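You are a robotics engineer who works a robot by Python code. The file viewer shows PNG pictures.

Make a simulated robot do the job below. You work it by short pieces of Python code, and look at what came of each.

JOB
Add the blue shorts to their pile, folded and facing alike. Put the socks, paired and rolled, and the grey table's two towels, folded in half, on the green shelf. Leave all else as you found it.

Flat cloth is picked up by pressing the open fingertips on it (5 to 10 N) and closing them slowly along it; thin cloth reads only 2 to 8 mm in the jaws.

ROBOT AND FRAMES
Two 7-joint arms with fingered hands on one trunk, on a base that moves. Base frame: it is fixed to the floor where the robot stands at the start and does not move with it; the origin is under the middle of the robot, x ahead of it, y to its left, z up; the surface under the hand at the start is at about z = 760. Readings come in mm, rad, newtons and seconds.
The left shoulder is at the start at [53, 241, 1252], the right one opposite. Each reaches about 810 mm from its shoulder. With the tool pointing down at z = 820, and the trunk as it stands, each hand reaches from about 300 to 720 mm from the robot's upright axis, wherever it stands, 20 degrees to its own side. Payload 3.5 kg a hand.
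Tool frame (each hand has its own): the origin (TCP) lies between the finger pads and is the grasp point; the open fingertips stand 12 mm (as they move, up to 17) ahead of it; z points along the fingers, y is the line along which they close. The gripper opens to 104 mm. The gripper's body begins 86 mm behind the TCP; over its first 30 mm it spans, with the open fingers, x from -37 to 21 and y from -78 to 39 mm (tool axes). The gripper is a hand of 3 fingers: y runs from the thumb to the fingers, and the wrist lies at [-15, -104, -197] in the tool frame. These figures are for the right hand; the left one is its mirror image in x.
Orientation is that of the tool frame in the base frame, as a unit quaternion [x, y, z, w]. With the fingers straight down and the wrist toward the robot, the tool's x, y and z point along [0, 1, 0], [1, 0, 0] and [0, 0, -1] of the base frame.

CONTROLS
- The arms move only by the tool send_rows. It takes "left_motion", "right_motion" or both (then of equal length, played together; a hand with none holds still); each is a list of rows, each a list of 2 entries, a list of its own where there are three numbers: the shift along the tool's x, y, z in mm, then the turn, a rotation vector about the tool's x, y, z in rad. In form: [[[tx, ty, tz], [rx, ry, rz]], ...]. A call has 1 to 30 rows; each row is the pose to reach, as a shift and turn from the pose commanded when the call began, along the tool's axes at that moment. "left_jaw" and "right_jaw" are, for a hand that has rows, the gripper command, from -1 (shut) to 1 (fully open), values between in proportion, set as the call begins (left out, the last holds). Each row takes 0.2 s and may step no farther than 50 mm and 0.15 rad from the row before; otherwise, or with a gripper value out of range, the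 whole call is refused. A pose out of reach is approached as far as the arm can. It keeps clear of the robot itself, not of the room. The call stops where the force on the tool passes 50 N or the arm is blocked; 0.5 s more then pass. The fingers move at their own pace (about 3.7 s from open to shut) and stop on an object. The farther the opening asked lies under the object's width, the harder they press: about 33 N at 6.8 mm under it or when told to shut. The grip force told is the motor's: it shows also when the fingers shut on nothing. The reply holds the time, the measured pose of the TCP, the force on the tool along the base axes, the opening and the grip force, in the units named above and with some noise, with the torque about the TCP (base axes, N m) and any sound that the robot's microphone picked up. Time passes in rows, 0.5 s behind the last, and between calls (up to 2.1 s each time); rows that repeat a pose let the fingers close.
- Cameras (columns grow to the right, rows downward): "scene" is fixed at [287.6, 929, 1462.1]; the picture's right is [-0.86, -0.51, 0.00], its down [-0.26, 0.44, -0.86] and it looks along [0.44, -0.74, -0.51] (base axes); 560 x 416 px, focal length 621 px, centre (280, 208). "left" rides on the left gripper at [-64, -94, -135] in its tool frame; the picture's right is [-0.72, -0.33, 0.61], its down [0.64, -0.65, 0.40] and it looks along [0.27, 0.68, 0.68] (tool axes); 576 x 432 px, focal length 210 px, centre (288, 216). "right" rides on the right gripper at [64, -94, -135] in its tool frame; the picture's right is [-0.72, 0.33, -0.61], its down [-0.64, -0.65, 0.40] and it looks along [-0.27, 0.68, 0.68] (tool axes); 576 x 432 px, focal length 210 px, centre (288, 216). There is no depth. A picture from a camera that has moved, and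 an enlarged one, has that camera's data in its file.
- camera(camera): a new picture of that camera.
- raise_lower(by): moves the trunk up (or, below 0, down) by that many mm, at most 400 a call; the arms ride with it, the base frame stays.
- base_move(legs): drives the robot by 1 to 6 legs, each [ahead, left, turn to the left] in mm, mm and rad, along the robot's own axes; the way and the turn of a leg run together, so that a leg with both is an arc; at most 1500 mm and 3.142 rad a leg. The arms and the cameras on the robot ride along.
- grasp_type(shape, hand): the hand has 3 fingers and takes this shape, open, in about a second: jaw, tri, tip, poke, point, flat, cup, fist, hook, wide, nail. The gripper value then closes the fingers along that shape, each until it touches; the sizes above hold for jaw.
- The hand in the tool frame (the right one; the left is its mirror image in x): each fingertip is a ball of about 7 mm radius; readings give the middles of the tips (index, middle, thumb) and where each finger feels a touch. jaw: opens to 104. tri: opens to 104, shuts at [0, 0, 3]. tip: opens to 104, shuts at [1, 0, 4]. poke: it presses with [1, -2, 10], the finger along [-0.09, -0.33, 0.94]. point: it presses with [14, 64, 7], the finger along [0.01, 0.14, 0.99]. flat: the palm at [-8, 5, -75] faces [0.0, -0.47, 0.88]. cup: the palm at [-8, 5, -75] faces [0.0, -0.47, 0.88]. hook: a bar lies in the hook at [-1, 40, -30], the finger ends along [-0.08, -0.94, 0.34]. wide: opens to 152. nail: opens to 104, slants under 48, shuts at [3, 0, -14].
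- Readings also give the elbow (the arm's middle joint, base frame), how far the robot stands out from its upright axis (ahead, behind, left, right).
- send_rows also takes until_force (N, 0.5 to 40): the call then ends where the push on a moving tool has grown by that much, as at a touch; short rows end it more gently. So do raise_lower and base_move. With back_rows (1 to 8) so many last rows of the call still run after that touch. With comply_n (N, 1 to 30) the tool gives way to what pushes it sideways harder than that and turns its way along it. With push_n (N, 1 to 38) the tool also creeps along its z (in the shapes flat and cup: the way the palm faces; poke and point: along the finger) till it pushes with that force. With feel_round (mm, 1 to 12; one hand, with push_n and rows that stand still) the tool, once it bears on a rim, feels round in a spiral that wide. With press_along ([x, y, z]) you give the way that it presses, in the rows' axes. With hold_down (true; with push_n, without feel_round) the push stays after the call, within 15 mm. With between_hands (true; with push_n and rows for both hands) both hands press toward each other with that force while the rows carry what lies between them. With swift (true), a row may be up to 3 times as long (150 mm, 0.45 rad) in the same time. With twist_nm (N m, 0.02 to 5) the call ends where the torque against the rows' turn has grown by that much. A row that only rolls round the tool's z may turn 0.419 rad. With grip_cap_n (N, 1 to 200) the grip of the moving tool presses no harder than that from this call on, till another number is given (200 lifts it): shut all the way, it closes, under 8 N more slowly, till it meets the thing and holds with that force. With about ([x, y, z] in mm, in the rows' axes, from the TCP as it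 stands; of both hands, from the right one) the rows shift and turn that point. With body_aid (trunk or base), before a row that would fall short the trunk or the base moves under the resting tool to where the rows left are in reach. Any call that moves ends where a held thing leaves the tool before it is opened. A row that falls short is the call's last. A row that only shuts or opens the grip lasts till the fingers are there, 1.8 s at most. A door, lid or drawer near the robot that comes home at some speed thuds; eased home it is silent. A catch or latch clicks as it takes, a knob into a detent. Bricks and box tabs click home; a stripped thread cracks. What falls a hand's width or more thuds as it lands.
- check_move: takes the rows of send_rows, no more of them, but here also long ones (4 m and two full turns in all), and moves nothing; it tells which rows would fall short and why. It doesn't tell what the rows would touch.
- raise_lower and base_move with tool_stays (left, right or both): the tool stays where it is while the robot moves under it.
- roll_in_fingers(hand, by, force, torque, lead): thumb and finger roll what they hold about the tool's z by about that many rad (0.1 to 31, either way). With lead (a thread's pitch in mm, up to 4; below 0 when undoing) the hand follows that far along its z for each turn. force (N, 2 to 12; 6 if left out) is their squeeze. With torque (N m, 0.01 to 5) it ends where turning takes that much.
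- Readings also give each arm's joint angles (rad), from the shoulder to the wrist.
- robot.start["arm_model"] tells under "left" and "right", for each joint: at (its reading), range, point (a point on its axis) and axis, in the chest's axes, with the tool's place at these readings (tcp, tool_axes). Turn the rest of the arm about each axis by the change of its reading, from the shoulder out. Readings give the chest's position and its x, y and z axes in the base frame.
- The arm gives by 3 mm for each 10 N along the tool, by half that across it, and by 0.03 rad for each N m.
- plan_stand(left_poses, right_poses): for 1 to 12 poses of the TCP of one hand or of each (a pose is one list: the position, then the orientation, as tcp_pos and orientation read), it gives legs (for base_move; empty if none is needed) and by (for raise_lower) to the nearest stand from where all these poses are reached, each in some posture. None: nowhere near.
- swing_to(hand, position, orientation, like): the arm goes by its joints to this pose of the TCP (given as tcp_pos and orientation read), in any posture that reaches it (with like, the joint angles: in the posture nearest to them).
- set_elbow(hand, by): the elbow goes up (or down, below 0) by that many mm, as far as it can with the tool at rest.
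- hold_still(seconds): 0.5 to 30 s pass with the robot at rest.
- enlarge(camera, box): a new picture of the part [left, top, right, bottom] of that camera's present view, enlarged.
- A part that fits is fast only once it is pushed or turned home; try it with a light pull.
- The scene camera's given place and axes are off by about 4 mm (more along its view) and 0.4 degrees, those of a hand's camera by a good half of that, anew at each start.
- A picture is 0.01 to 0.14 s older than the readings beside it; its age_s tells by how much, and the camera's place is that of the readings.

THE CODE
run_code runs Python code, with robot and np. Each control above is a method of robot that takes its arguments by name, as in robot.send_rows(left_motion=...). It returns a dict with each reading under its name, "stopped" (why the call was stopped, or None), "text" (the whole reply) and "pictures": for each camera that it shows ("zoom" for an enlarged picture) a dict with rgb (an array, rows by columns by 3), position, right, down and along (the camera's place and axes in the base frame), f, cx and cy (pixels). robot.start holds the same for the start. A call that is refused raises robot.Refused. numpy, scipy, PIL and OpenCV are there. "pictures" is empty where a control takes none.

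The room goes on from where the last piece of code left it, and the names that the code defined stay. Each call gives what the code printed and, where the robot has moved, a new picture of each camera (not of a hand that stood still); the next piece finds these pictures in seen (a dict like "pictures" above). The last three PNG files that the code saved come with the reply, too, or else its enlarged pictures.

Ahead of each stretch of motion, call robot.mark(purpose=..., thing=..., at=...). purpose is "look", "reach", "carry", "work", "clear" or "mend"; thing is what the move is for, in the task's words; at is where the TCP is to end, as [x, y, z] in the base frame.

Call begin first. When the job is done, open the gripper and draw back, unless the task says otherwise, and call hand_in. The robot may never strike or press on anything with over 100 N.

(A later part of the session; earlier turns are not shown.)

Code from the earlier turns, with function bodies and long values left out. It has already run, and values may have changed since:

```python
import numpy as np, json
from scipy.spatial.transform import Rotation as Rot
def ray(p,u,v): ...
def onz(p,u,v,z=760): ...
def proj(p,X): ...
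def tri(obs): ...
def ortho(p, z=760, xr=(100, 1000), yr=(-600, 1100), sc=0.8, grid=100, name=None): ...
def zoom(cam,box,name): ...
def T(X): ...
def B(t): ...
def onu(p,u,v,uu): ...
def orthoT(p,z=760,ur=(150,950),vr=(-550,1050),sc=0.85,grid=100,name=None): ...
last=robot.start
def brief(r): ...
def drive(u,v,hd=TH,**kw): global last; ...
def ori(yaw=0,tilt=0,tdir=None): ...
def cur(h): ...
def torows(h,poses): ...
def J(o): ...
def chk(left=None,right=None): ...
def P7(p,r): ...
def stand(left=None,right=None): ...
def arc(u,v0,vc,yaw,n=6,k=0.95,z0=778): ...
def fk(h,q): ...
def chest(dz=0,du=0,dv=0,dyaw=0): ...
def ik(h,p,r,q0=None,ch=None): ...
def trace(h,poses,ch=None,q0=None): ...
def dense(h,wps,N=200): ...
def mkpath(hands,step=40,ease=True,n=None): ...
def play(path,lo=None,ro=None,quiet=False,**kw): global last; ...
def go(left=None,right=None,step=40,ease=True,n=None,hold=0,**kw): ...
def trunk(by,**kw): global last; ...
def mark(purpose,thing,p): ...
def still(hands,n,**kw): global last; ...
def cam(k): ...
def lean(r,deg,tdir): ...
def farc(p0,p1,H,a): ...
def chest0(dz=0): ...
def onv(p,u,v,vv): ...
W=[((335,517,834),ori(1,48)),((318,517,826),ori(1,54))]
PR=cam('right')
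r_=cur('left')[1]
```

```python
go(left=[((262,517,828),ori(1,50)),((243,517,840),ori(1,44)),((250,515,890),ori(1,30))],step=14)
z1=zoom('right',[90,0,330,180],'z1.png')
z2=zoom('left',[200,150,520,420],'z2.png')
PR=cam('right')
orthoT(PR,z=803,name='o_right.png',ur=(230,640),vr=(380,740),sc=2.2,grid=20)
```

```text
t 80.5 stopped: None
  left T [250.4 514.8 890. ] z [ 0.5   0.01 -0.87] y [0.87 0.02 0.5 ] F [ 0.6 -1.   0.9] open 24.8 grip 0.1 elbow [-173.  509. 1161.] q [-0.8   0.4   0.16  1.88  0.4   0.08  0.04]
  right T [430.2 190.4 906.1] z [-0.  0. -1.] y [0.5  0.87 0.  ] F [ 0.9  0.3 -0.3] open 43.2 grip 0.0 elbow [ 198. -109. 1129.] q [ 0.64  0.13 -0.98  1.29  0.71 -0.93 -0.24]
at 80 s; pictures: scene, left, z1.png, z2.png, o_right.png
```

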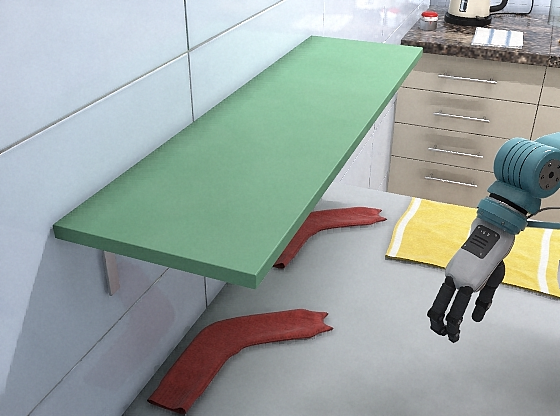

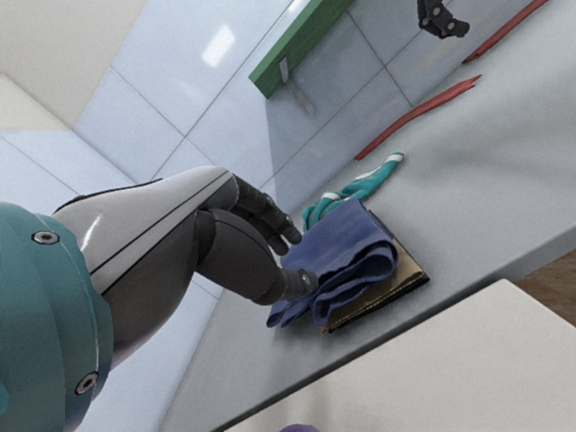

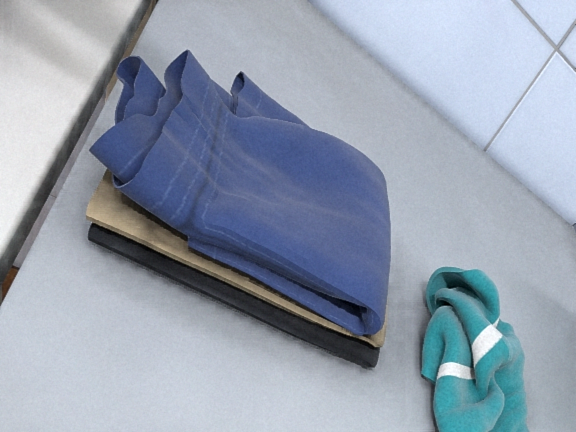

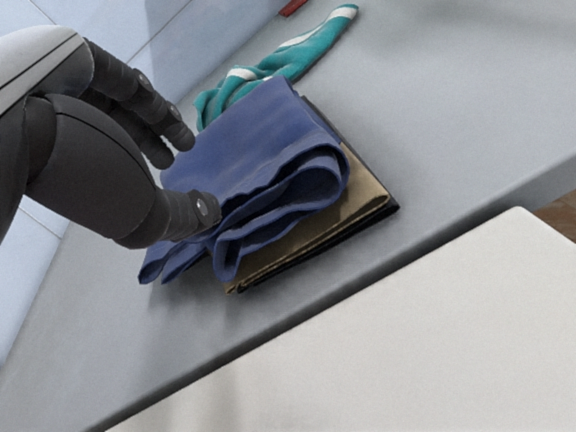

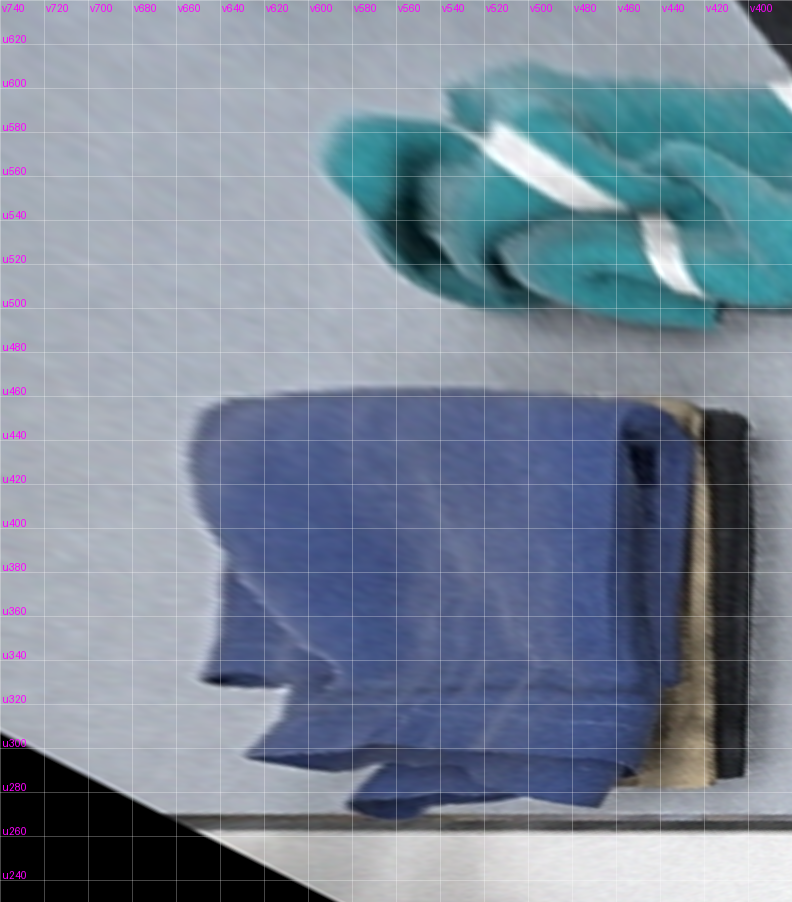

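```python
for n,a,b in [('outer top corner',(187,50),(220,208)),('inner fold corner',(91,150),(325,160)),('low outer corner',(130,57),(218,255)),('tan corner',(87,215),(388,197)),('hem corner',(241,73),(143,275))]:
    X,e=tri([(z1,*a),(z2,*b)]);print(n,T(X).round(),e)
def chestT(dz,u=-21,v=148,hd=8):
    # model of the chest for a trunk offset dz from the start height
    fw=np.interp(dz,[-240,-120,0,115,250],[107,69,33.2,13,0]); ti=np.interp(dz,[-240,-120,0,115,250],[0.30,0.193,0.092,0.034,0.0])
    Ry=Rot.from_rotvec([0,0,np.radians(hd)]).as_matrix()
    return B([u,v,0])+Ry@np.array([fw,0,1254+dz]),Ry@Rot.from_rotvec([0,ti,0]).as_matrix()
ch=chestT(-120)
for yaw in (30,60,90):
    print('yaw',yaw)
    trace('right',[((420,20,790),ori(yaw,t)) for t in (45,15,-15,-45,-70)],ch)
```

```text
outer top corner [298. 540. 838.] [8.3, 8.3]
inner fold corner [279. 456. 819.] [6.6, 6.6]
low outer corner [274. 553. 816.] [0.3, 0.3]
tan corner [278. 447. 779.] [0.1, 0.1]
hem corner [330. 655. 798.] [1.2, 1.2]
yaw 30
  right [420  20 790] err 0.0 q [-0.2   0.45 -0.27  2.16  0.6  -0.22 -0.32] elb [ -12. -215.  865.] wr [ 243. -100.  856.]
  right [420  20 790] err 0.0 q [ 0.1   0.34 -0.29  2.3   0.35 -1.17 -0.01] elb [  67. -186.  842.] wr [296. -69. 953.]
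  right [420  20 790] err 0.0 q [ 0.53  0.25 -0.46  2.06  0.41 -1.84  0.12] elb [ 190. -154.  860.] wr [ 384.  -18. 1008.]
  right [420  20 790] err 0.0 q [ 1.03  0.3  -0.92  1.55  0.89 -1.98  0.4 ] elb [ 298. -161.  946.] wr [ 484.   40. 1003.]
  right [420  20 790] err 0.0 q [ 1.33  0.1  -1.37  0.89  1.29 -1.98  0.28] elb [ 345.  -93. 1009.] wr [557.  82. 956.]
yaw 60
  right [420  20 790] err 0.0 q [ 0.02  0.42 -0.07  1.9   1.71 -0.88 -1.32] elb [  50. -215.  854.] wr [ 326. -172.  856.]
  right [420  20 790] err 0.0 q [ 0.25  0.43 -0.2   2.1   0.99 -1.26 -0.59] elb [ 112. -212.  855.] wr [ 357. -119.  953.]
  right [420  20 790] err 0.0 q [ 0.61  0.33 -0.49  1.98  0.7  -1.79 -0.3 ] elb [ 209. -176.  876.] wr [ 408.  -31. 1008.]
  right [420  20 790] err 0.0 q [ 1.05  0.27 -1.01  1.59  0.86 -1.98 -0.04] elb [ 302. -151.  948.] wr [ 466.   69. 1003.]
  right [420  20 790] err 0.0 q [ 1.36  0.05 -1.52  1.07  1.2  -1.98 -0.01] elb [ 347.  -79. 1013.] wr [508. 142. 956.]
yaw 90
  right [420  20 790] err 0.0 q [ 0.42  0.45 -0.2   1.47  1.9  -1.44 -1.51] elb [ 157. -218.  869.] wr [ 435. -193.  856.]
  right [420  20 790] err 0.0 q [ 0.54  0.52 -0.37  1.78  1.43 -1.44 -1.04] elb [ 183. -233.  888.] wr [ 435. -132.  953.]
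  right [420  20 790] err 0.0 q [ 0.77  0.43 -0.65  1.86  1.01 -1.73 -0.69] elb [ 240. -203.  907.] wr [ 435.  -30. 1008.]
  right [420  20 790] err 0.0 q [ 1.04  0.28 -1.07  1.69  0.82 -1.98 -0.46] elb [ 299. -152.  944.] wr [ 435.   86. 1003.]
  right [420  20 790] err 0.0 q [ 1.36  0.09 -1.62  1.38  1.04 -1.98 -0.25] elb [ 345.  -90. 1009.] wr [435. 170. 956.]
at 80 s; pictures: none, as the robot has not moved
```

```python
def campose(h,p,r):
    s_=1 if h=='right' else -1
    return dict(position=B(p)+r.apply([64*s_,-94,-135]),right=r.apply([-0.72,0.33*s_,-0.61*s_]),down=r.apply([-0.64*s_,-0.65,0.40]),along=r.apply([-0.27*s_,0.68,0.68]),f=209.9,cx=288,cy=216)
pc=campose('right',(420,-25,1083.9),ori(108,12))
for n,q,z in [('purple',(227,146),770),('purple',(258,171),755),('purple',(268,150),780),('red',(262,141),780),('red',(298,164),775),('red',(285,168),765),('corner',(240,196),750)]:
    print(n,T(onz(pc,*q,z)).round())
PL=cam('left');print(T(onz(PL,300,426,780)).round(),T(onz(PL,300,426,800)).round())
trace('left',[((305,535,735),ori(-50,28))],chestT(-5))
```

```text
purple [ 55. 503. 770.]
purple [179. 593. 755.]
purple [103. 744. 780.]
red [ 49. 754. 780.]
red [215. 949. 775.]
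red [209. 802. 765.]
corner [247. 403. 750.]
[206. 612. 780.] [194. 594. 800.]
  left [305 535 735] err 0.0 q [-0.1   1.02 -0.53  1.17 -0.27  0.87  0.82] elb [  25.  638. 1075.] wr [198. 686. 860.]
at 80 s; pictures: none, as the robot has not moved
```

```python
mark('work','blue shorts',(300,512,805))
W=[((280,513,880),ori(-45,12)),((300,512,845),ori(-84,0))]
chk(W+[((300,512,800),ori(-86))])
go(left=W,step=35,lo=84)
go(left=[((300,512,795),ori(-86))],step=6,ease=False,until_force=6)
z1=zoom('right',[90,0,330,180],'z1.png')
```

```text
every row is in reach
left fingertips at the last pose, as now bent (base frame): [[224.0, 529.0, 796.0], [241.0, 532.0, 796.0], [221.0, 570.0, 797.0]]
t 83.9 stopped: None
  left T [299.7 512.5 845. ] z [ 0.  0. -1.] y [ 0.1  -0.99 -0.  ] F [ 0.1 -0.4 -0.1] open 84.2 grip 0.1 elbow [ 119.  646. 1251.] q [ 0.78  1.11 -1.59  1.32 -0.81  0.72  1.23]
  right T [430.2 190.4 906.2] z [-0.  0. -1.] y [0.5  0.87 0.  ] F [ 0.7 -0.1 -0.7] open 43.2 grip 0.1 elbow [ 198. -109. 1129.] q [ 0.64  0.13 -0.98  1.29  0.71 -0.93 -0.24]
t 86.3 stopped: None
  left T [300.7 511.4 795.9] z [-0. -0. -1.] y [ 0.07 -1.    0.  ] F [-0.3 -0.4  4.1] open 84.2 grip 0.1 elbow [ 133.  617. 1211.] q [ 0.69  0.95 -1.54  1.05 -0.74  0.79  1.05]
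  right T [430.1 190.2 906.1] z [-0.  0. -1.] y [0.5  0.87 0.  ] F [ 0.3  0.2 -0.4] open 43.2 grip 0.1 elbow [ 198. -109. 1129.] q [ 0.64  0.13 -0.98  1.29  0.71 -0.93 -0.24]
at 86 s; pictures: scene, left, z1.png
```

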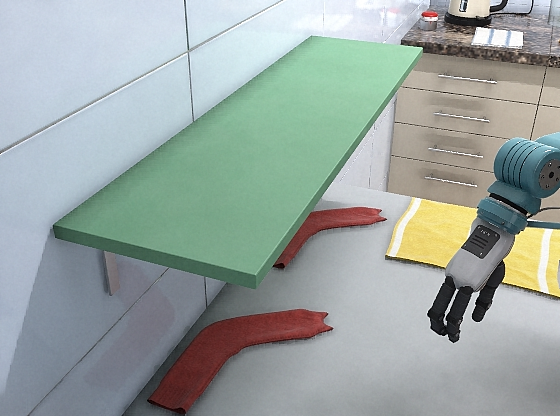

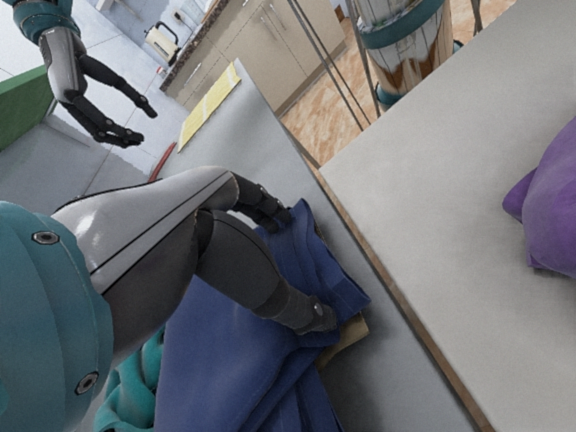

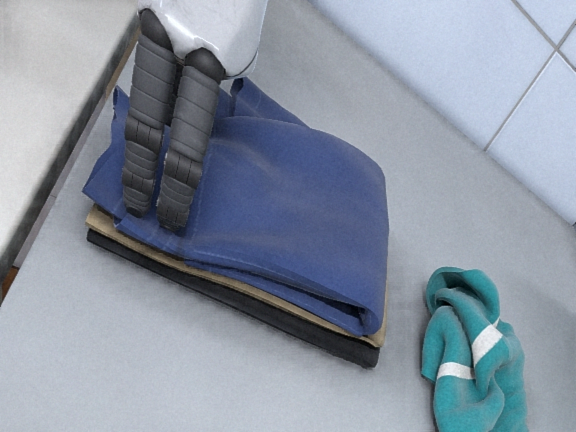

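```python
mark('clear','blue shorts',(450,380,900))
go(left=[((302,511,850),ori(-84)),((370,450,895),ori(-65)),((450,370,900),ori(-50))],step=35,lo=40)
z1=zoom('right',[90,0,330,180],'z1.png')
PR=cam('right')
orthoT(PR,z=800,name='o_right.png',ur=(230,640),vr=(380,740),sc=2.2,grid=20)
```

```text
t 88.6 stopped: None
  left T [450.  370.  898.8] z [ 0.  0. -1.] y [ 0.64 -0.77 -0.  ] F [ 0.5 -0.4 -0.2] open 39.9 grip 0.0 elbow [ 229.  583. 1285.] q [ 1.3   0.78 -2.07  1.44 -1.47  0.21  2.79]
  right T [430.1 190.5 906.2] z [-0.  0. -1.] y [0.5  0.87 0.  ] F [ 0.9 -0.1 -0.7] open 43.2 grip 0.2 elbow [ 198. -109. 1129.] q [ 0.64  0.13 -0.98  1.29  0.71 -0.93 -0.24]
at 89 s; pictures: scene, left, z1.png, o_right.png
```

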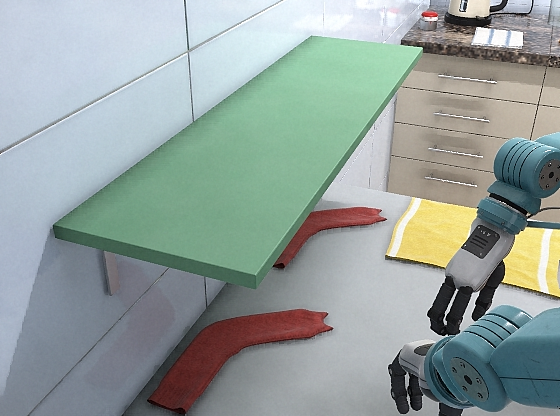

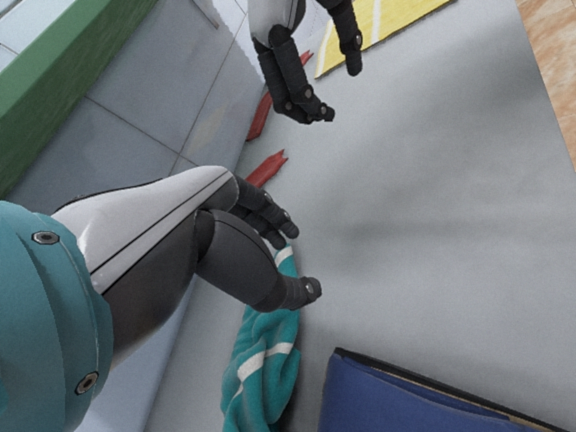

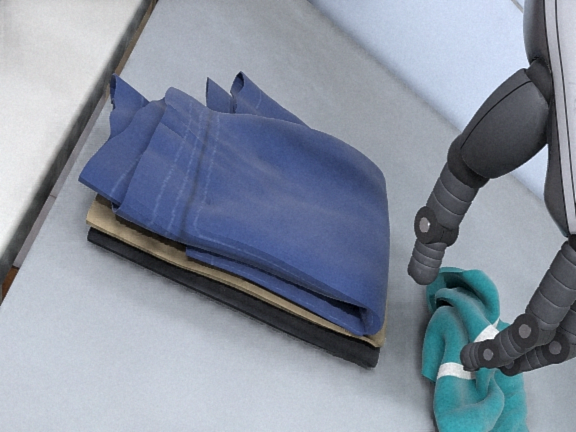

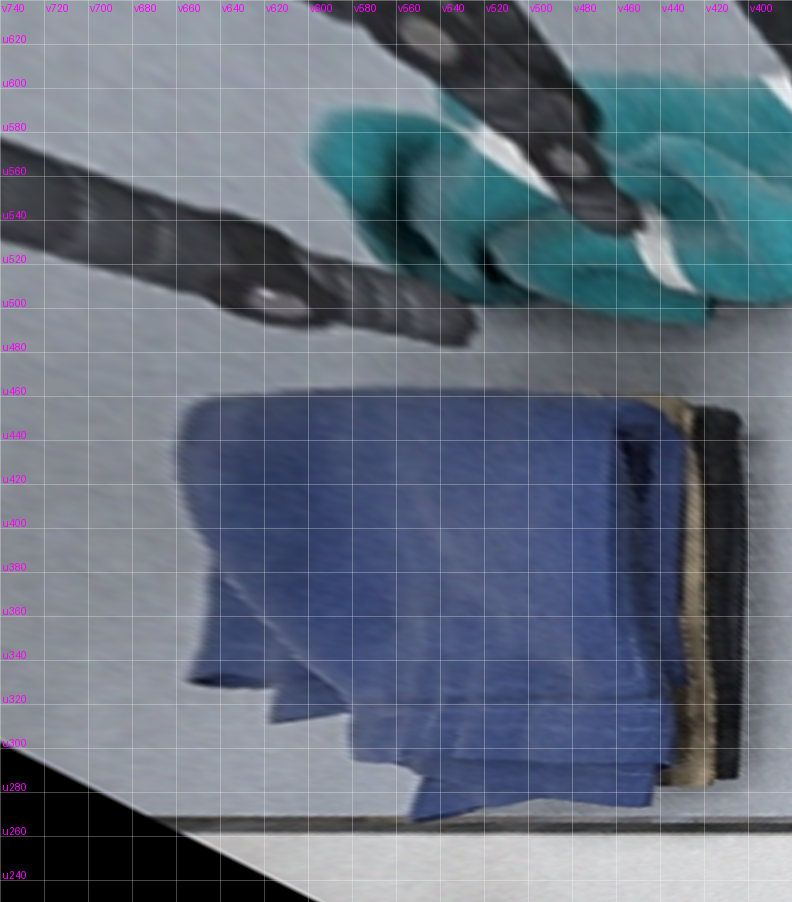

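```python
def swing(h,p,r,like):
    global last
    last=robot.swing_to(hand=h,position=B(p).tolist(),orientation=r.as_quat().tolist(),like=[float(x) for x in like]); brief(last)
ch=chestT(-120,10,70)
qn=np.array([0.5,0.6,-0.6,2.0,1.0,-1.1,0.0])
q,e,W_=ik('left',(400,440,915),ori(-50),qn);print(q.round(2),e,W_[3].round())
trace('left',[((431,362,915),ori(-50))],ch,q)
qr=np.array([1.0,0.3,-0.8,1.2,0.8,-1.2,-0.2])
trace('right',[((665,112,774),ori(38)),((660,-268,774),ori(38))],ch,qr)
for yaw in (38,65,90):
    trace('right',[((430,0,790),ori(yaw,t)) for t in (45,0,-40,-68)],ch,qr)
```

```text
[ 0.26  0.86 -0.52  1.62  1.25 -0.88 -0.67] 0.008810054333774981 [  82.  607. 1171.]
  left [431 362 915] err 0.0 q [ 0.43  1.32 -0.17  2.22  1.55 -1.15 -0.21] elb [ 145.  601. 1059.] wr [ 375.  452. 1112.]
  right [665 112 774] err 0.0 q [ 1.18 -0.1  -0.84  0.79  0.64 -0.97 -0.03] elb [ 358. -118.  983.] wr [592.  36. 971.]
  right [ 660 -268  774] err 0.0 q [ 1.01  0.55 -0.4   0.95  1.09 -1.17 -0.76] elb [ 308. -318.  968.] wr [ 587. -344.  971.]
  right [430   0 790] err 0.0 q [-0.14  0.45 -0.42  2.16  0.59 -0.24 -0.35] elb [  34. -291.  860.] wr [ 271. -143.  856.]
  right [430   0 790] err 0.0 q [ 0.36  0.24 -0.53  2.22  0.33 -1.57  0.06] elb [ 173. -229.  842.] wr [357. -76. 987.]
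  right [430   0 790] err 0.0 q [ 0.98  0.19 -0.95  1.64  0.79 -1.98  0.39] elb [ 324. -204.  930.] wr [ 476.   17. 1008.]
  right [430   0 790] err 0.0 q [ 1.32 -0.03 -1.38  0.93  1.25 -1.98  0.31] elb [ 372. -132. 1005.] wr [553.  77. 961.]
  right [430   0 790] err 0.0 q [ 0.03  0.28 -0.12  1.94  1.54 -0.97 -1.27] elb [  79. -251.  839.] wr [ 354. -200.  856.]
  right [430   0 790] err 0.0 q [ 0.42  0.21 -0.41  2.09  0.68 -1.62 -0.45] elb [ 191. -224.  847.] wr [ 400. -101.  987.]
  right [430   0 790] err 0.0 q [ 0.99  0.16 -1.    1.65  0.78 -1.98 -0.03] elb [ 325. -195.  931.] wr [ 463.   36. 1008.]
  right [430   0 790] err 0.0 q [ 1.34 -0.08 -1.53  1.06  1.18 -1.98  0.03] elb [ 371. -117. 1009.] wr [504. 124. 961.]
  right [430   0 790] err 0.0 q [ 0.33  0.28 -0.15  1.61  1.71 -1.43 -1.42] elb [ 168. -250.  846.] wr [ 445. -213.  856.]
  right [430   0 790] err 0.0 q [ 0.57  0.27 -0.46  1.92  0.99 -1.68 -0.78] elb [ 231. -239.  867.] wr [ 445. -104.  987.]
  right [430   0 790] err 0.0 q [ 0.99  0.16 -1.04  1.7   0.78 -1.98 -0.4 ] elb [ 324. -193.  929.] wr [ 445.   47. 1008.]
  right [430   0 790] err 0.0 q [ 1.34 -0.07 -1.62  1.29  1.07 -1.98 -0.19] elb [ 371. -122. 1007.] wr [445. 144. 961.]
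at 89 s; pictures: none, as the robot has not moved
```

```python
mark('reach','socks',(665,112,775))
swing('left',(400,440,915),ori(-50),[0.4,0.9,-0.65,1.62,1.3,-0.8,-0.6])
drive(10,70)
trunk(-235,tool_stays='both')
```

```text
t 92.7 stopped: None
  left T [399.9 439.4 915.4] z [ 0.  0. -1.] y [ 0.64 -0.77 -0.  ] F [ 0.3 -0.3 -0.6] open 39.9 grip 0.0 elbow [  91.  619. 1189.] q [ 0.33  0.93 -0.66  1.62  1.3  -0.79 -0.62]
  right T [430.2 190.4 906.2] z [-0.  0. -1.] y [0.5  0.87 0.  ] F [ 0.1  0.3 -0.2] open 43.2 grip 0.1 elbow [ 198. -109. 1130.] q [ 0.64  0.13 -0.98  1.29  0.71 -0.93 -0.24]
t 94.2 stopped: None
  left T [431.  360.2 914.7] z [-0.  0. -1.] y [ 0.64 -0.76 -0.  ] F [ 0.5 -0.6  0.4] open 39.9 grip 0.0 elbow [ 121.  540. 1189.] q [ 0.33  0.93 -0.66  1.62  1.3  -0.79 -0.63]
  right T [461.1 110.9 905.9] z [-0.  0. -1.] y [0.5  0.87 0.  ] F [0.7 0.1 0.5] open 43.2 grip 0.0 elbow [ 228. -188. 1130.] q [ 0.64  0.13 -0.98  1.29  0.71 -0.93 -0.24]
  base [ 9. 72.  0.] 7.7
t 98.3 stopped: None
  left T [430.8 360.8 915.5] z [ 0.  0. -1.] y [ 0.64 -0.76 -0.  ] F [-0.2 -0.5 -0.2] open 39.9 grip 0.0 elbow [ 143.  605. 1087.] q [ 0.52  1.41 -0.32  2.22  1.58 -1.04 -0.21]
  right T [460.7 111.1 906.4] z [ 0.  0. -1.] y [0.5  0.87 0.  ] F [1.1 0.1 0.3] open 43.2 grip 0.0 elbow [ 329. -194.  938.] q [ 1.    0.14 -0.82  1.95  0.77 -1.63  0.15]
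  chest [  79.   68. 1137.] [ 0.972  0.136 -0.19 ] [-228.0, 526.0]
at 98 s; pictures: scene, right, left
```

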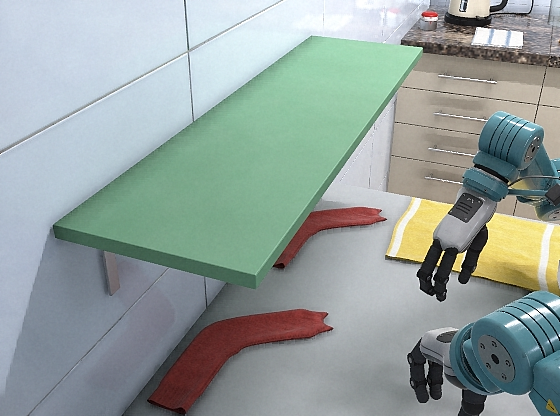

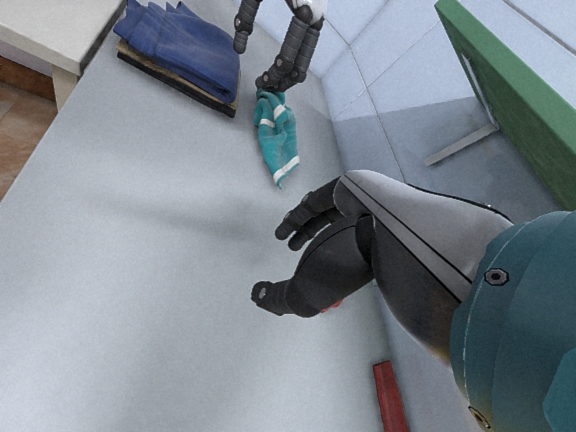

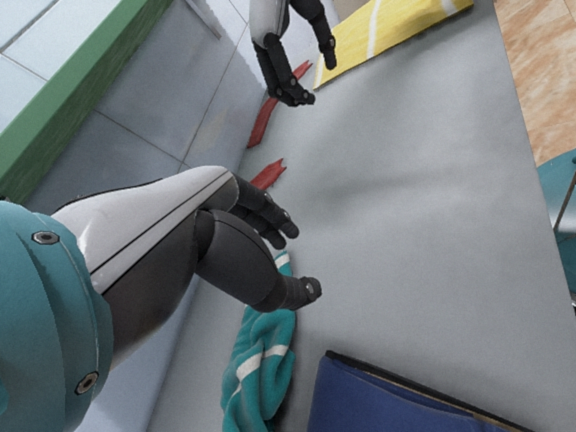

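```python
mark('reach','left sock',(669,114,776))
W=[((620,108,825),ori(42)),((669,114,786),ori(38))]
chk(right=W)
go(right=W,step=35,ro=30)
still(['right'],5,push_n=6)
z1=zoom('scene',[270,285,370,360],'z1.png')
still(['right'],8,push_n=6,right_jaw=-1)
print(last['right_fingertips'])
z2=zoom('scene',[270,285,370,360],'z2.png')
z3=zoom('right',[200,190,360,330],'z3.png')
```

```text
every row is in reach
right fingertips at the last pose, as now bent (base frame): [[662.0, 231.0, 781.0], [674.0, 219.0, 781.0], [626.0, 186.0, 783.0]]
t 100.4 stopped: None
  left T [430.8 360.5 915. ] z [ 0.  0. -1.] y [ 0.64 -0.76  0.  ] F [-0.3 -0.7 -0.2] open 39.9 grip 0.0 elbow [ 144.  605. 1086.] q [ 0.52  1.41 -0.32  2.22  1.58 -1.04 -0.21]
  right T [669.  113.4 785.4] z [ 0.  0. -1.] y [0.79 0.62 0.  ] F [ 0.5 -0.3  0.1] open 30.0 grip 0.0 elbow [ 367. -123.  999.] q [ 1.25 -0.08 -0.97  0.77  0.76 -0.94  0.02]
t 101.7 stopped: None
  left T [430.7 360.8 915. ] z [ 0.  0. -1.] y [ 0.64 -0.76  0.  ] F [-0.2 -0.5 -0.3] open 39.9 grip 0.1 elbow [ 144.  605. 1086.] q [ 0.52  1.41 -0.32  2.22  1.58 -1.04 -0.21]
  right T [669.  114.  773.3] z [ 0.  0. -1.] y [0.79 0.62 0.  ] F [ 0.2 -0.1  0.6] open 30.0 grip 0.1 elbow [ 366. -119.  996.] q [ 1.24 -0.1  -0.97  0.73  0.76 -0.91  0.  ]
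t 104.9 stopped: None
  left T [430.2 360.7 915.2] z [ 0.  0. -1.] y [ 0.64 -0.76 -0.  ] F [-0.2 -0.5 -0.3] open 39.9 grip 0.1 elbow [ 144.  605. 1086.] q [ 0.52  1.41 -0.32  2.22  1.58 -1.04 -0.21]
  right T [669.2 115.1 772.2] z [ 0.  0. -1.] y [0.79 0.61 0.  ] F [-0.6  0.1  7. ] open 0.0 grip 33.4 elbow [ 365. -116.  997.] q [ 1.25 -0.11 -0.97  0.71  0.76 -0.9   0.  ]
[[7.0, 1.5, 3.6], [-11.4, 2.2, 4.3], [0.6, -5.6, 3.3]]
at 105 s; pictures: scene, right, z1.png, z2.png, z3.png
```

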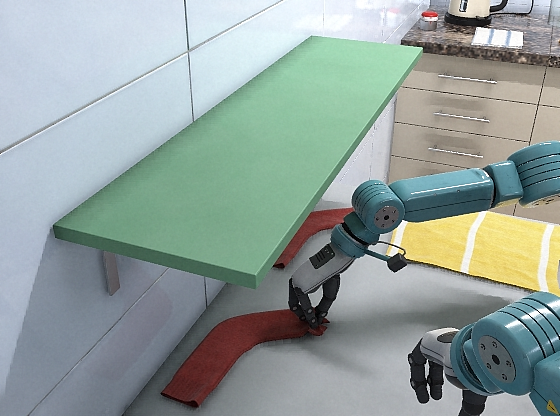

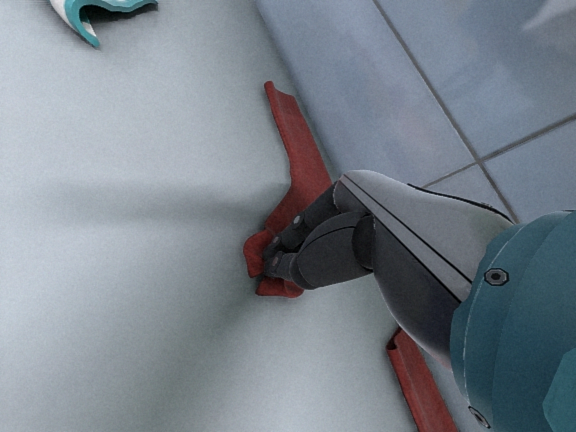

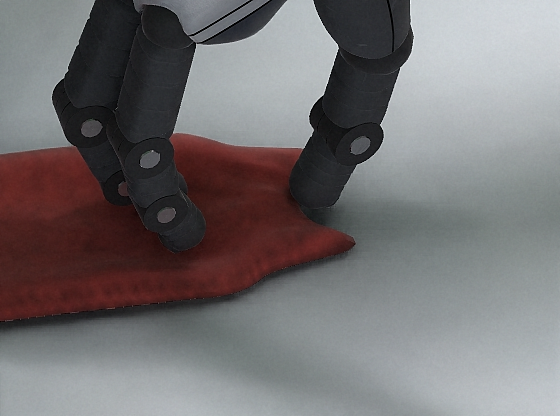

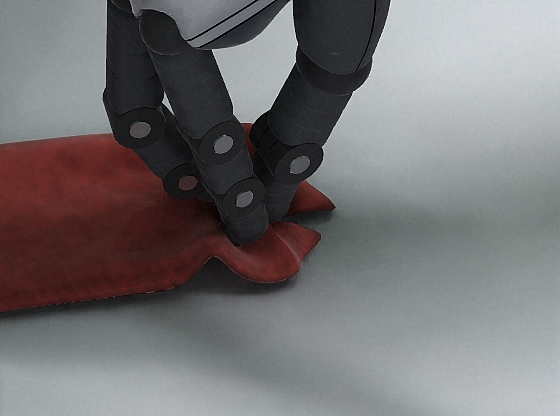

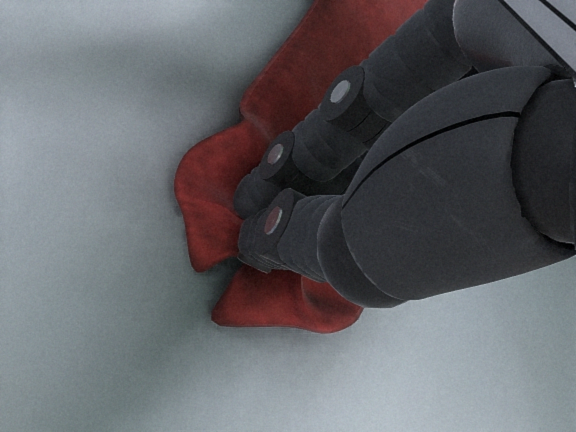

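```python
mark('carry','left sock',(400,-40,782))
go(right=[((660,111,790),ori(38)),((600,96,792),ori(38))],step=20)
z2=zoom('scene',[250,270,400,382],'z2.png')
```

```text
t 107.1 stopped: None
  left T [430.8 360.8 915. ] z [ 0.  0. -1.] y [ 0.64 -0.76  0.  ] F [-0.1 -0.7 -0.5] open 39.9 grip 0.1 elbow [ 144.  605. 1086.] q [ 0.52  1.42 -0.32  2.22  1.59 -1.04 -0.21]
  right T [599.5  95.4 789.2] z [-0. -0. -1.] y [ 0.79  0.61 -0.  ] F [1.6 0.4 0.1] open 0.0 grip 32.9 elbow [ 349. -196.  961.] q [ 1.12  0.16 -1.07  1.34  0.66 -1.12  0.33]
at 107 s; pictures: scene, right, z2.png
```

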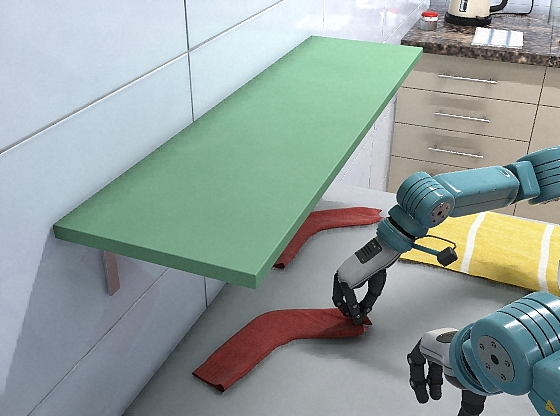

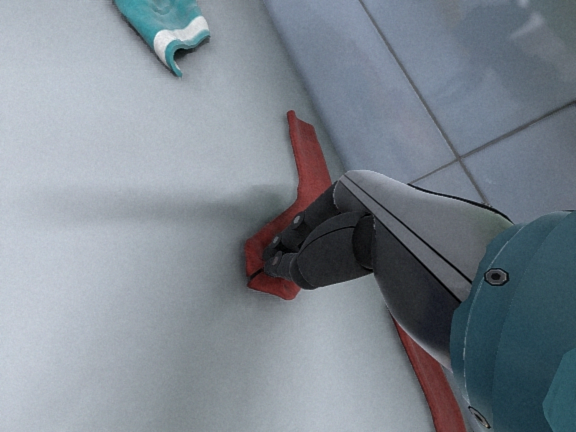

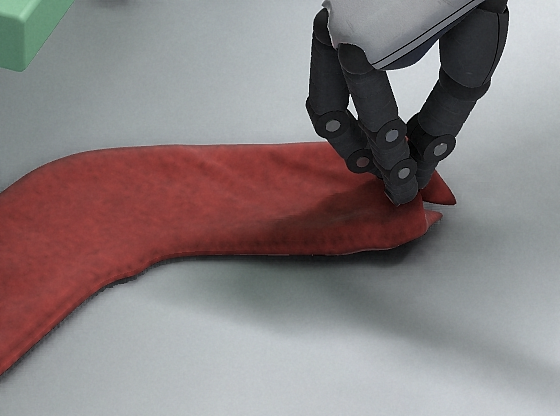

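```python
go(right=[((500,45,790),ori(38)),((430,-15,788),ori(38)),((405,-42,781),ori(38))],step=30)
mark('clear','left sock',(420,-70,850))
go(right=[((404,-43,783),ori(38)),((404,-44,790),ori(38))],n=4,ro=30,ease=False)
go(right=[((406,-46,815),ori(38)),((470,-130,850),ori(38))],step=35)
PS=cam('scene');PL=cam('left');PR=cam('right')
orthoT(PS,z=763,name='o_scene.png',ur=(300,860),vr=(-330,370),sc=1.5,grid=20)
orthoT(PR,z=763,name='o_right.png',ur=(300,860),vr=(-330,370),sc=1.5,grid=20)
```

```text
t 109.6 stopped: None
  left T [430.8 360.8 914.9] z [ 0.  0. -1.] y [ 0.64 -0.76  0.  ] F [ 0.1 -0.7 -0.6] open 39.9 grip 0.0 elbow [ 144.  606. 1086.] q [ 0.52  1.42 -0.32  2.22  1.59 -1.04 -0.21]
  right T [405.4 -41.6 780.8] z [-0. -0. -1.] y [ 0.79  0.62 -0.  ] F [0.5 0.2 0. ] open 0.0 grip 33.3 elbow [ 225. -374.  943.] q [ 0.72  0.81 -1.05  2.33  0.51 -1.23  0.61]
t 110.7 stopped: None
  left T [430.7 360.8 914.9] z [ 0.  0. -1.] y [ 0.64 -0.76  0.  ] F [-0.1 -0.9 -0.6] open 39.9 grip 0.0 elbow [ 144.  605. 1086.] q [ 0.52  1.42 -0.32  2.22  1.59 -1.04 -0.21]
  right T [403.9 -44.1 790. ] z [-0. -0. -1.] y [ 0.79  0.62 -0.  ] F [ 0.   0.  -0.1] open 31.7 grip 0.1 elbow [ 227. -376.  947.] q [ 0.74  0.82 -1.04  2.35  0.53 -1.25  0.62]
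t 112.2 stopped: None
  left T [430.7 360.8 914.8] z [ 0.  0. -1.] y [ 0.64 -0.76  0.  ] F [ 0.2 -0.4 -0.3] open 39.9 grip 0.0 elbow [ 144.  605. 1087.] q [ 0.52  1.41 -0.32  2.22  1.58 -1.04 -0.21]
  right T [ 469.8 -131.2  849.7] z [ 0.  0. -1.] y [0.79 0.61 0.  ] F [0.4 0.4 0. ] open 31.7 grip 0.0 elbow [ 221. -424. 1014.] q [ 0.89  1.05 -0.87  2.22  0.98 -1.11  0.36]
at 112 s; pictures: scene, right, o_scene.png, o_right.png
```

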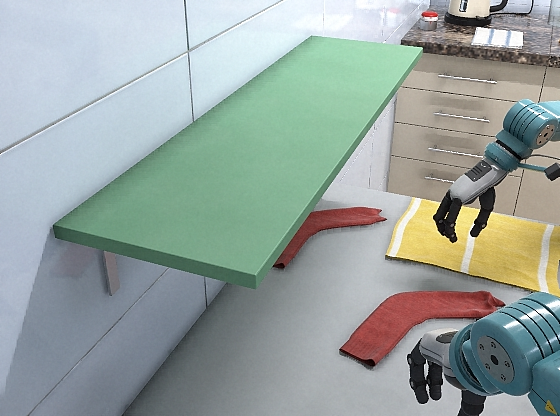

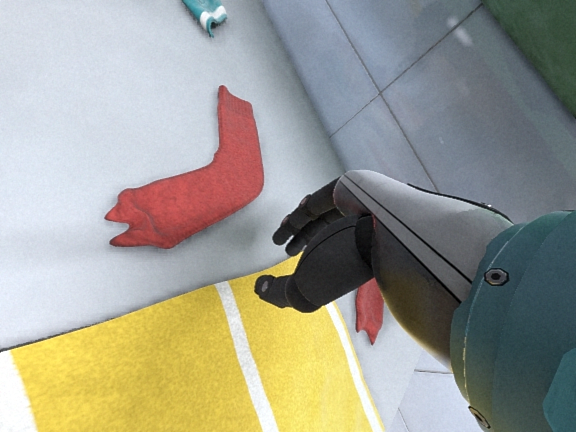

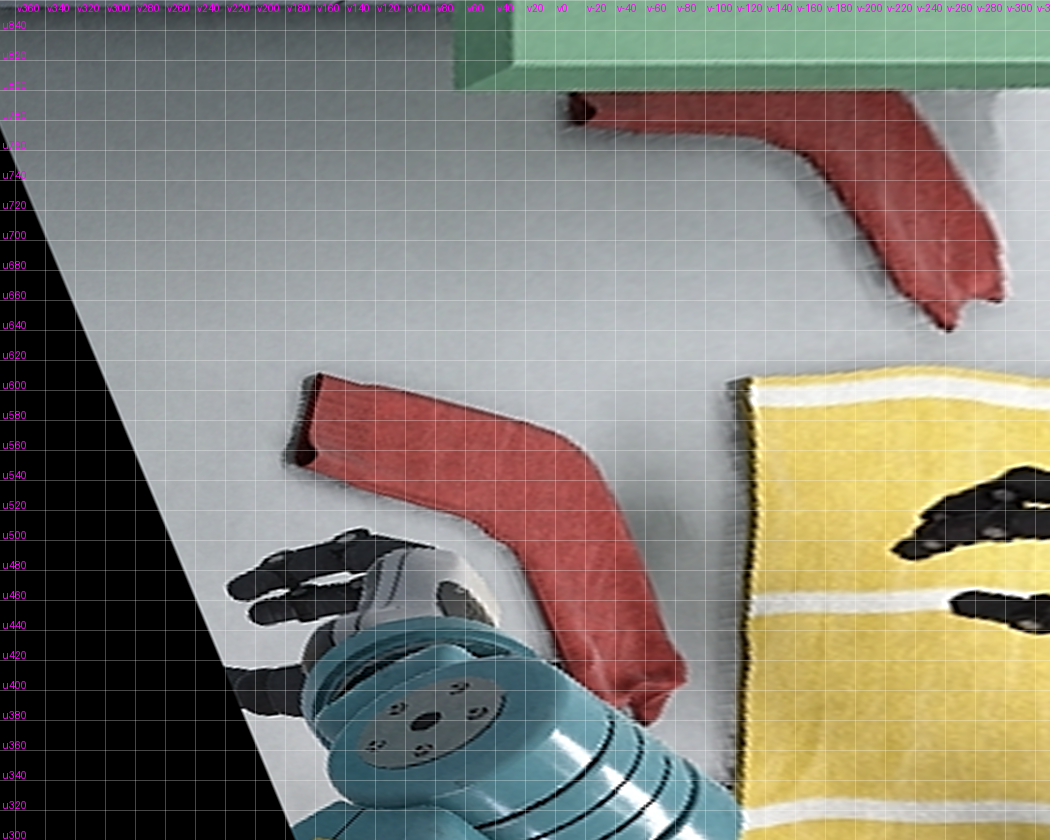

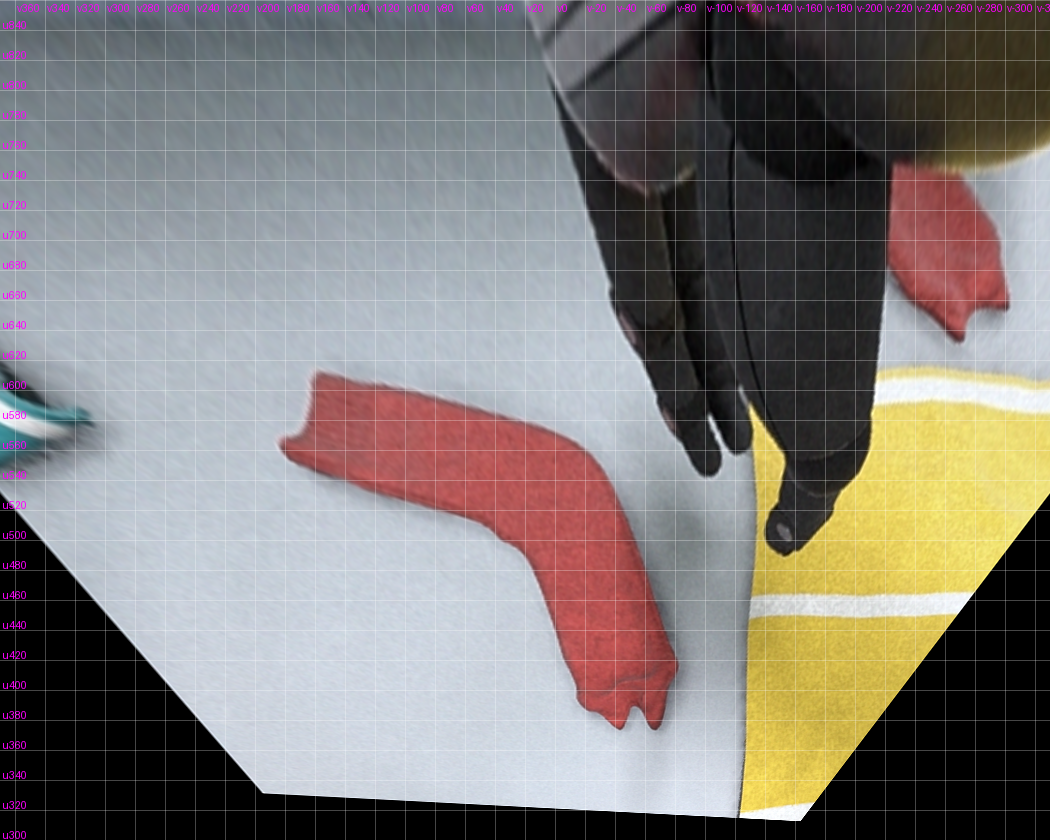

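```python
mark('reach','socks',(675,-262,776))
Lw=[((540,190,840),ori(-28)),((572,140,782),ori(-16))];Rw=[((635,-245,820),ori(37)),((675,-262,782),ori(36))]
chk(Lw+[((464,220,772),ori(12))],Rw+[Rw[-1]])
go(left=Lw,right=Rw,step=35,lo=24)
still(['left','right'],6,push_n=5)
mark('work','socks',(464,220,773))
pl_=cur('left')[0];pr,rr=cur('right')
go(left=[((522,184,pl_[2]),ori(-2)),((464,220,pl_[2]),ori(12))],right=[(pr,rr),(pr,rr)],n=11,push_n=5,ro=0)
print(last['right_fingertips'])
z2=zoom('scene',[320,170,420,245],'z2.png')
orthoT(cam('scene'),z=763,name='o_scene.png',ur=(300,860),vr=(-330,370),sc=1.5,grid=20)
```

```text
every row is in reach
left fingertips at the last pose, as now bent (base frame): [[456.0, 287.0, 768.0], [450.0, 303.0, 768.0], [402.0, 274.0, 769.0]]
right fingertips at the last pose, as now bent (base frame): [[716.0, -146.0, 777.0], [728.0, -158.0, 777.0], [688.0, -182.0, 778.0]]
t 115.4 stopped: None
  left T [571.4 140.9 781.8] z [-0.  0. -1.] y [ 0.96 -0.28 -0.  ] F [ 0.1 -0.7 -0.4] open 23.1 grip 0.1 elbow [298. 391. 917.] q [ 0.88  0.35 -0.89  1.71  0.38 -1.35  0.64]
  right T [ 674.  -261.5  781.5] z [-0. -0. -1.] y [ 0.81  0.59 -0.  ] F [ 0.3  0.6 -0.1] open 31.7 grip 0.0 elbow [ 320. -336. 1004.] q [ 1.17  0.64 -0.83  0.9   1.37 -1.   -0.66]
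t 117.1 stopped: None
  left T [571.6 140.6 772.5] z [ 0.  0. -1.] y [ 0.96 -0.28 -0.  ] F [ 0.2 -0.1  4.6] open 26.4 grip 3.1 elbow [295. 390. 915.] q [ 0.87  0.35 -0.89  1.69  0.36 -1.32  0.63]
  right T [ 673.8 -261.7  772.9] z [ 0.  0. -1.] y [0.81 0.59 0.  ] F [ 1.7 -0.   3.4] open 31.7 grip 0.0 elbow [ 321. -333. 1001.] q [ 1.16  0.63 -0.82  0.87  1.37 -0.98 -0.68]
t 119.8 stopped: None
  left T [464.7 219.4 772.5] z [ 0. -0. -1.] y [0.98 0.21 0.  ] F [ 1.6 -0.5  4.9] open 19.8 grip 0.7 elbow [213. 434. 880.] q [ 0.55  0.5  -0.82  2.17  0.03 -1.72  1.09]
  right T [ 674.4 -261.9  772.9] z [ 0.  0. -1.] y [0.81 0.59 0.  ] F [0.8 0.3 4.9] open 0.0 grip 33.0 elbow [ 321. -332. 1001.] q [ 1.16  0.63 -0.82  0.87  1.37 -0.98 -0.69]
[[5.7, 2.4, 4.0], [-10.9, 1.9, 4.2], [-0.6, -4.9, 4.1]]
at 120 s; pictures: scene, right, left, z2.png, o_scene.png
```

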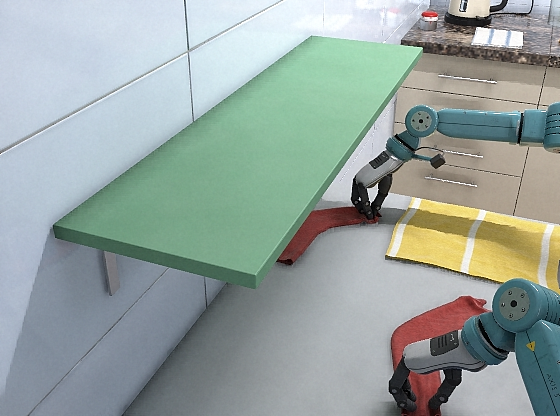

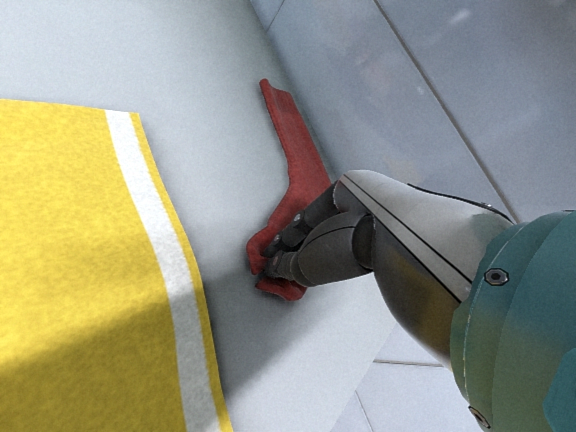

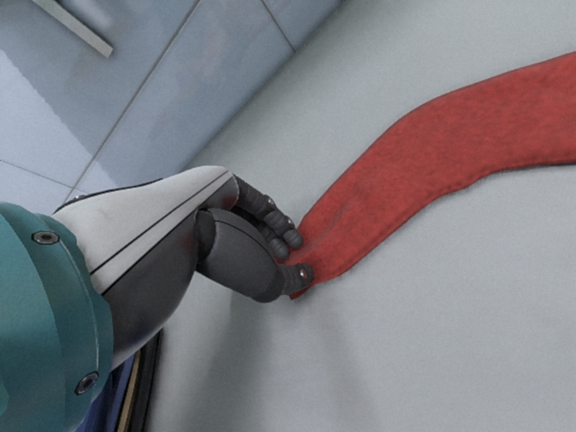

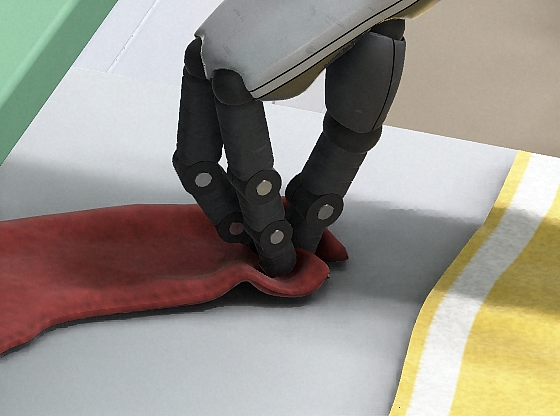

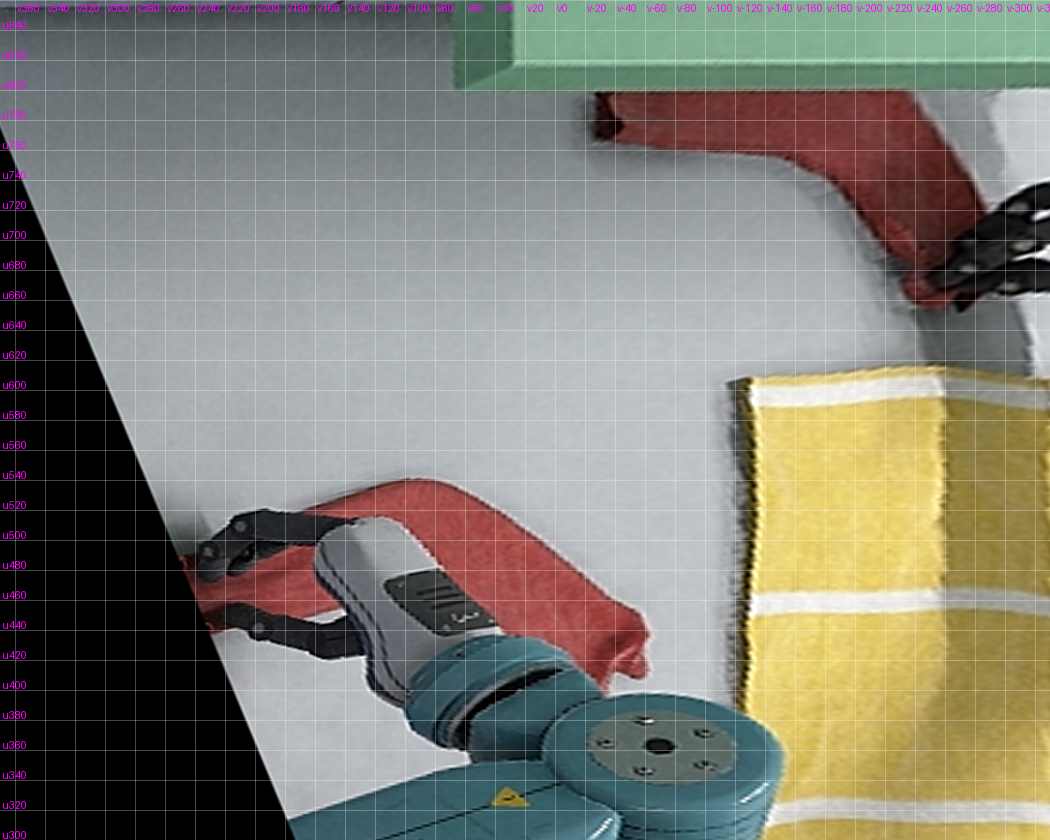

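```python
mark('carry','right sock',(425,-30,785))
Lw=[((464,222,800),ori(8)),((455,300,870),ori(-30)),((450,390,905),ori(-62))]
Rw=[((650,-258,803),ori(36)),((560,-235,905),ori(40,8)),((535,-205,1085),ori(48,20))]
trace('right',Rw+[((530,0,1085),ori(58,20)),((530,215,1075),ori(66,20)),((480,90,900),ori(58,10)),((425,-30,785),ori(52))])
trace('left',Lw)
chk(Lw,Rw)
```

```text
right [ 650 -258  803] err 0.0 q [ 1.11  0.75 -0.82  1.14  1.34 -1.02 -0.5 ] elb [ 296. -364. 1005.] wr [ 574. -332. 1000.]
  right [ 560 -235  905] err 0.0 q [ 0.97  1.14 -0.71  1.8   1.47 -0.98 -0.24] elb [ 214. -438. 1045.] wr [ 469. -331. 1086.]
  right [ 535 -205 1085] err 0.0 q [ 1.23  1.17 -0.53  1.88  1.75 -1.17 -0.23] elb [ 224. -444. 1085.] wr [ 435. -338. 1235.]
  right [ 530    0 1085] err 0.0 q [ 1.44  0.67 -0.78  1.96  1.4  -1.21  0.13] elb [ 340. -345. 1072.] wr [ 455. -148. 1235.]
  right [ 530  215 1075] err 0.0 q [ 1.58  0.09 -1.01  1.56  1.16 -1.12  0.2 ] elb [ 398. -175. 1089.] wr [ 476.   58. 1225.]
  right [480  90 900] err 0.0 q [ 1.21  0.49 -1.14  2.03  0.9  -1.13  0.38] elb [ 342. -291.  996.] wr [ 420.  -34. 1076.]
  right [425 -30 785] err 0.0 q [ 0.97  0.84 -1.23  2.2   0.76 -1.03  0.4 ] elb [ 261. -378.  979.] wr [ 373. -122.  982.]
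  left [464 222 800] err 0.0 q [ 0.59  0.52 -0.78  2.24  0.12 -1.76  1.02] elb [223. 442. 889.] wr [358. 222. 997.]
  left [455 300 870] err 0.0 q [ 0.54  0.96 -0.38  2.31  0.94 -1.36  0.33] elb [186. 550. 969.] wr [ 372.  365. 1067.]
  left [450 390 905] err 0.0 q [ 0.48  1.02 -0.02  1.99  1.55 -1.51 -0.59] elb [171. 566. 987.] wr [ 414.  489. 1102.]
every row is in reach
left fingertips at the last pose, as now bent (base frame): [[395.0, 433.0, 899.0], [409.0, 443.0, 899.0], [382.0, 461.0, 900.0]]
right fingertips at the last pose, as now bent (base frame): [[556.0, -122.0, 1080.0], [570.0, -132.0, 1080.0], [558.0, -132.0, 1078.0]]
at 121 s; pictures: scene
```

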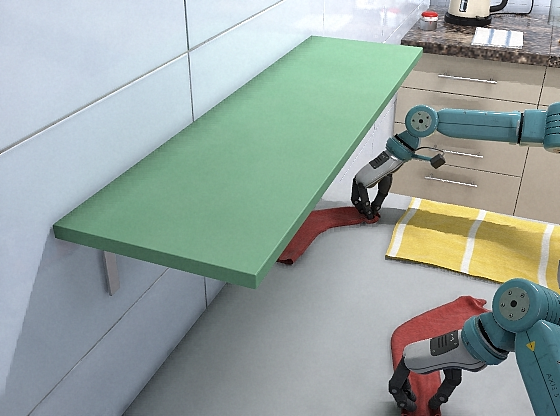

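```python
go(left=Lw,right=Rw,step=28,lo=40)
PS=cam('scene');PL=cam('left');PR=cam('right')
orthoT(PS,z=763,name='o_scene.png',ur=(300,700),vr=(-200,370),sc=1.8,grid=20)
orthoT(PL,z=763,name='o_left.png',ur=(300,700),vr=(-200,370),sc=1.8,grid=20)
z2=zoom('scene',[330,70,560,330],'z2.png')
```

```text
t 127.5 stopped: None
  left T [449.9 390.6 902.6] z [-0. -0. -1.] y [ 0.47 -0.88  0.  ] F [ 0.7 -1.   0. ] open 38.0 grip 0.1 elbow [ 161.  592. 1043.] q [ 0.54  1.25 -0.24  1.99  1.7  -1.26 -0.61]
  right T [ 535.8 -204.8 1083.2] z [ 0.23  0.26 -0.94] y [0.63 0.69 0.34] F [ 2.  -1.7  0.3] open 0.0 grip 32.9 elbow [ 226. -443. 1080.] q [ 1.2   1.16 -0.5   1.88  1.74 -1.18 -0.22]
at 129 s; pictures: scene, right, left, o_scene.png, o_left.png, z2.png
```

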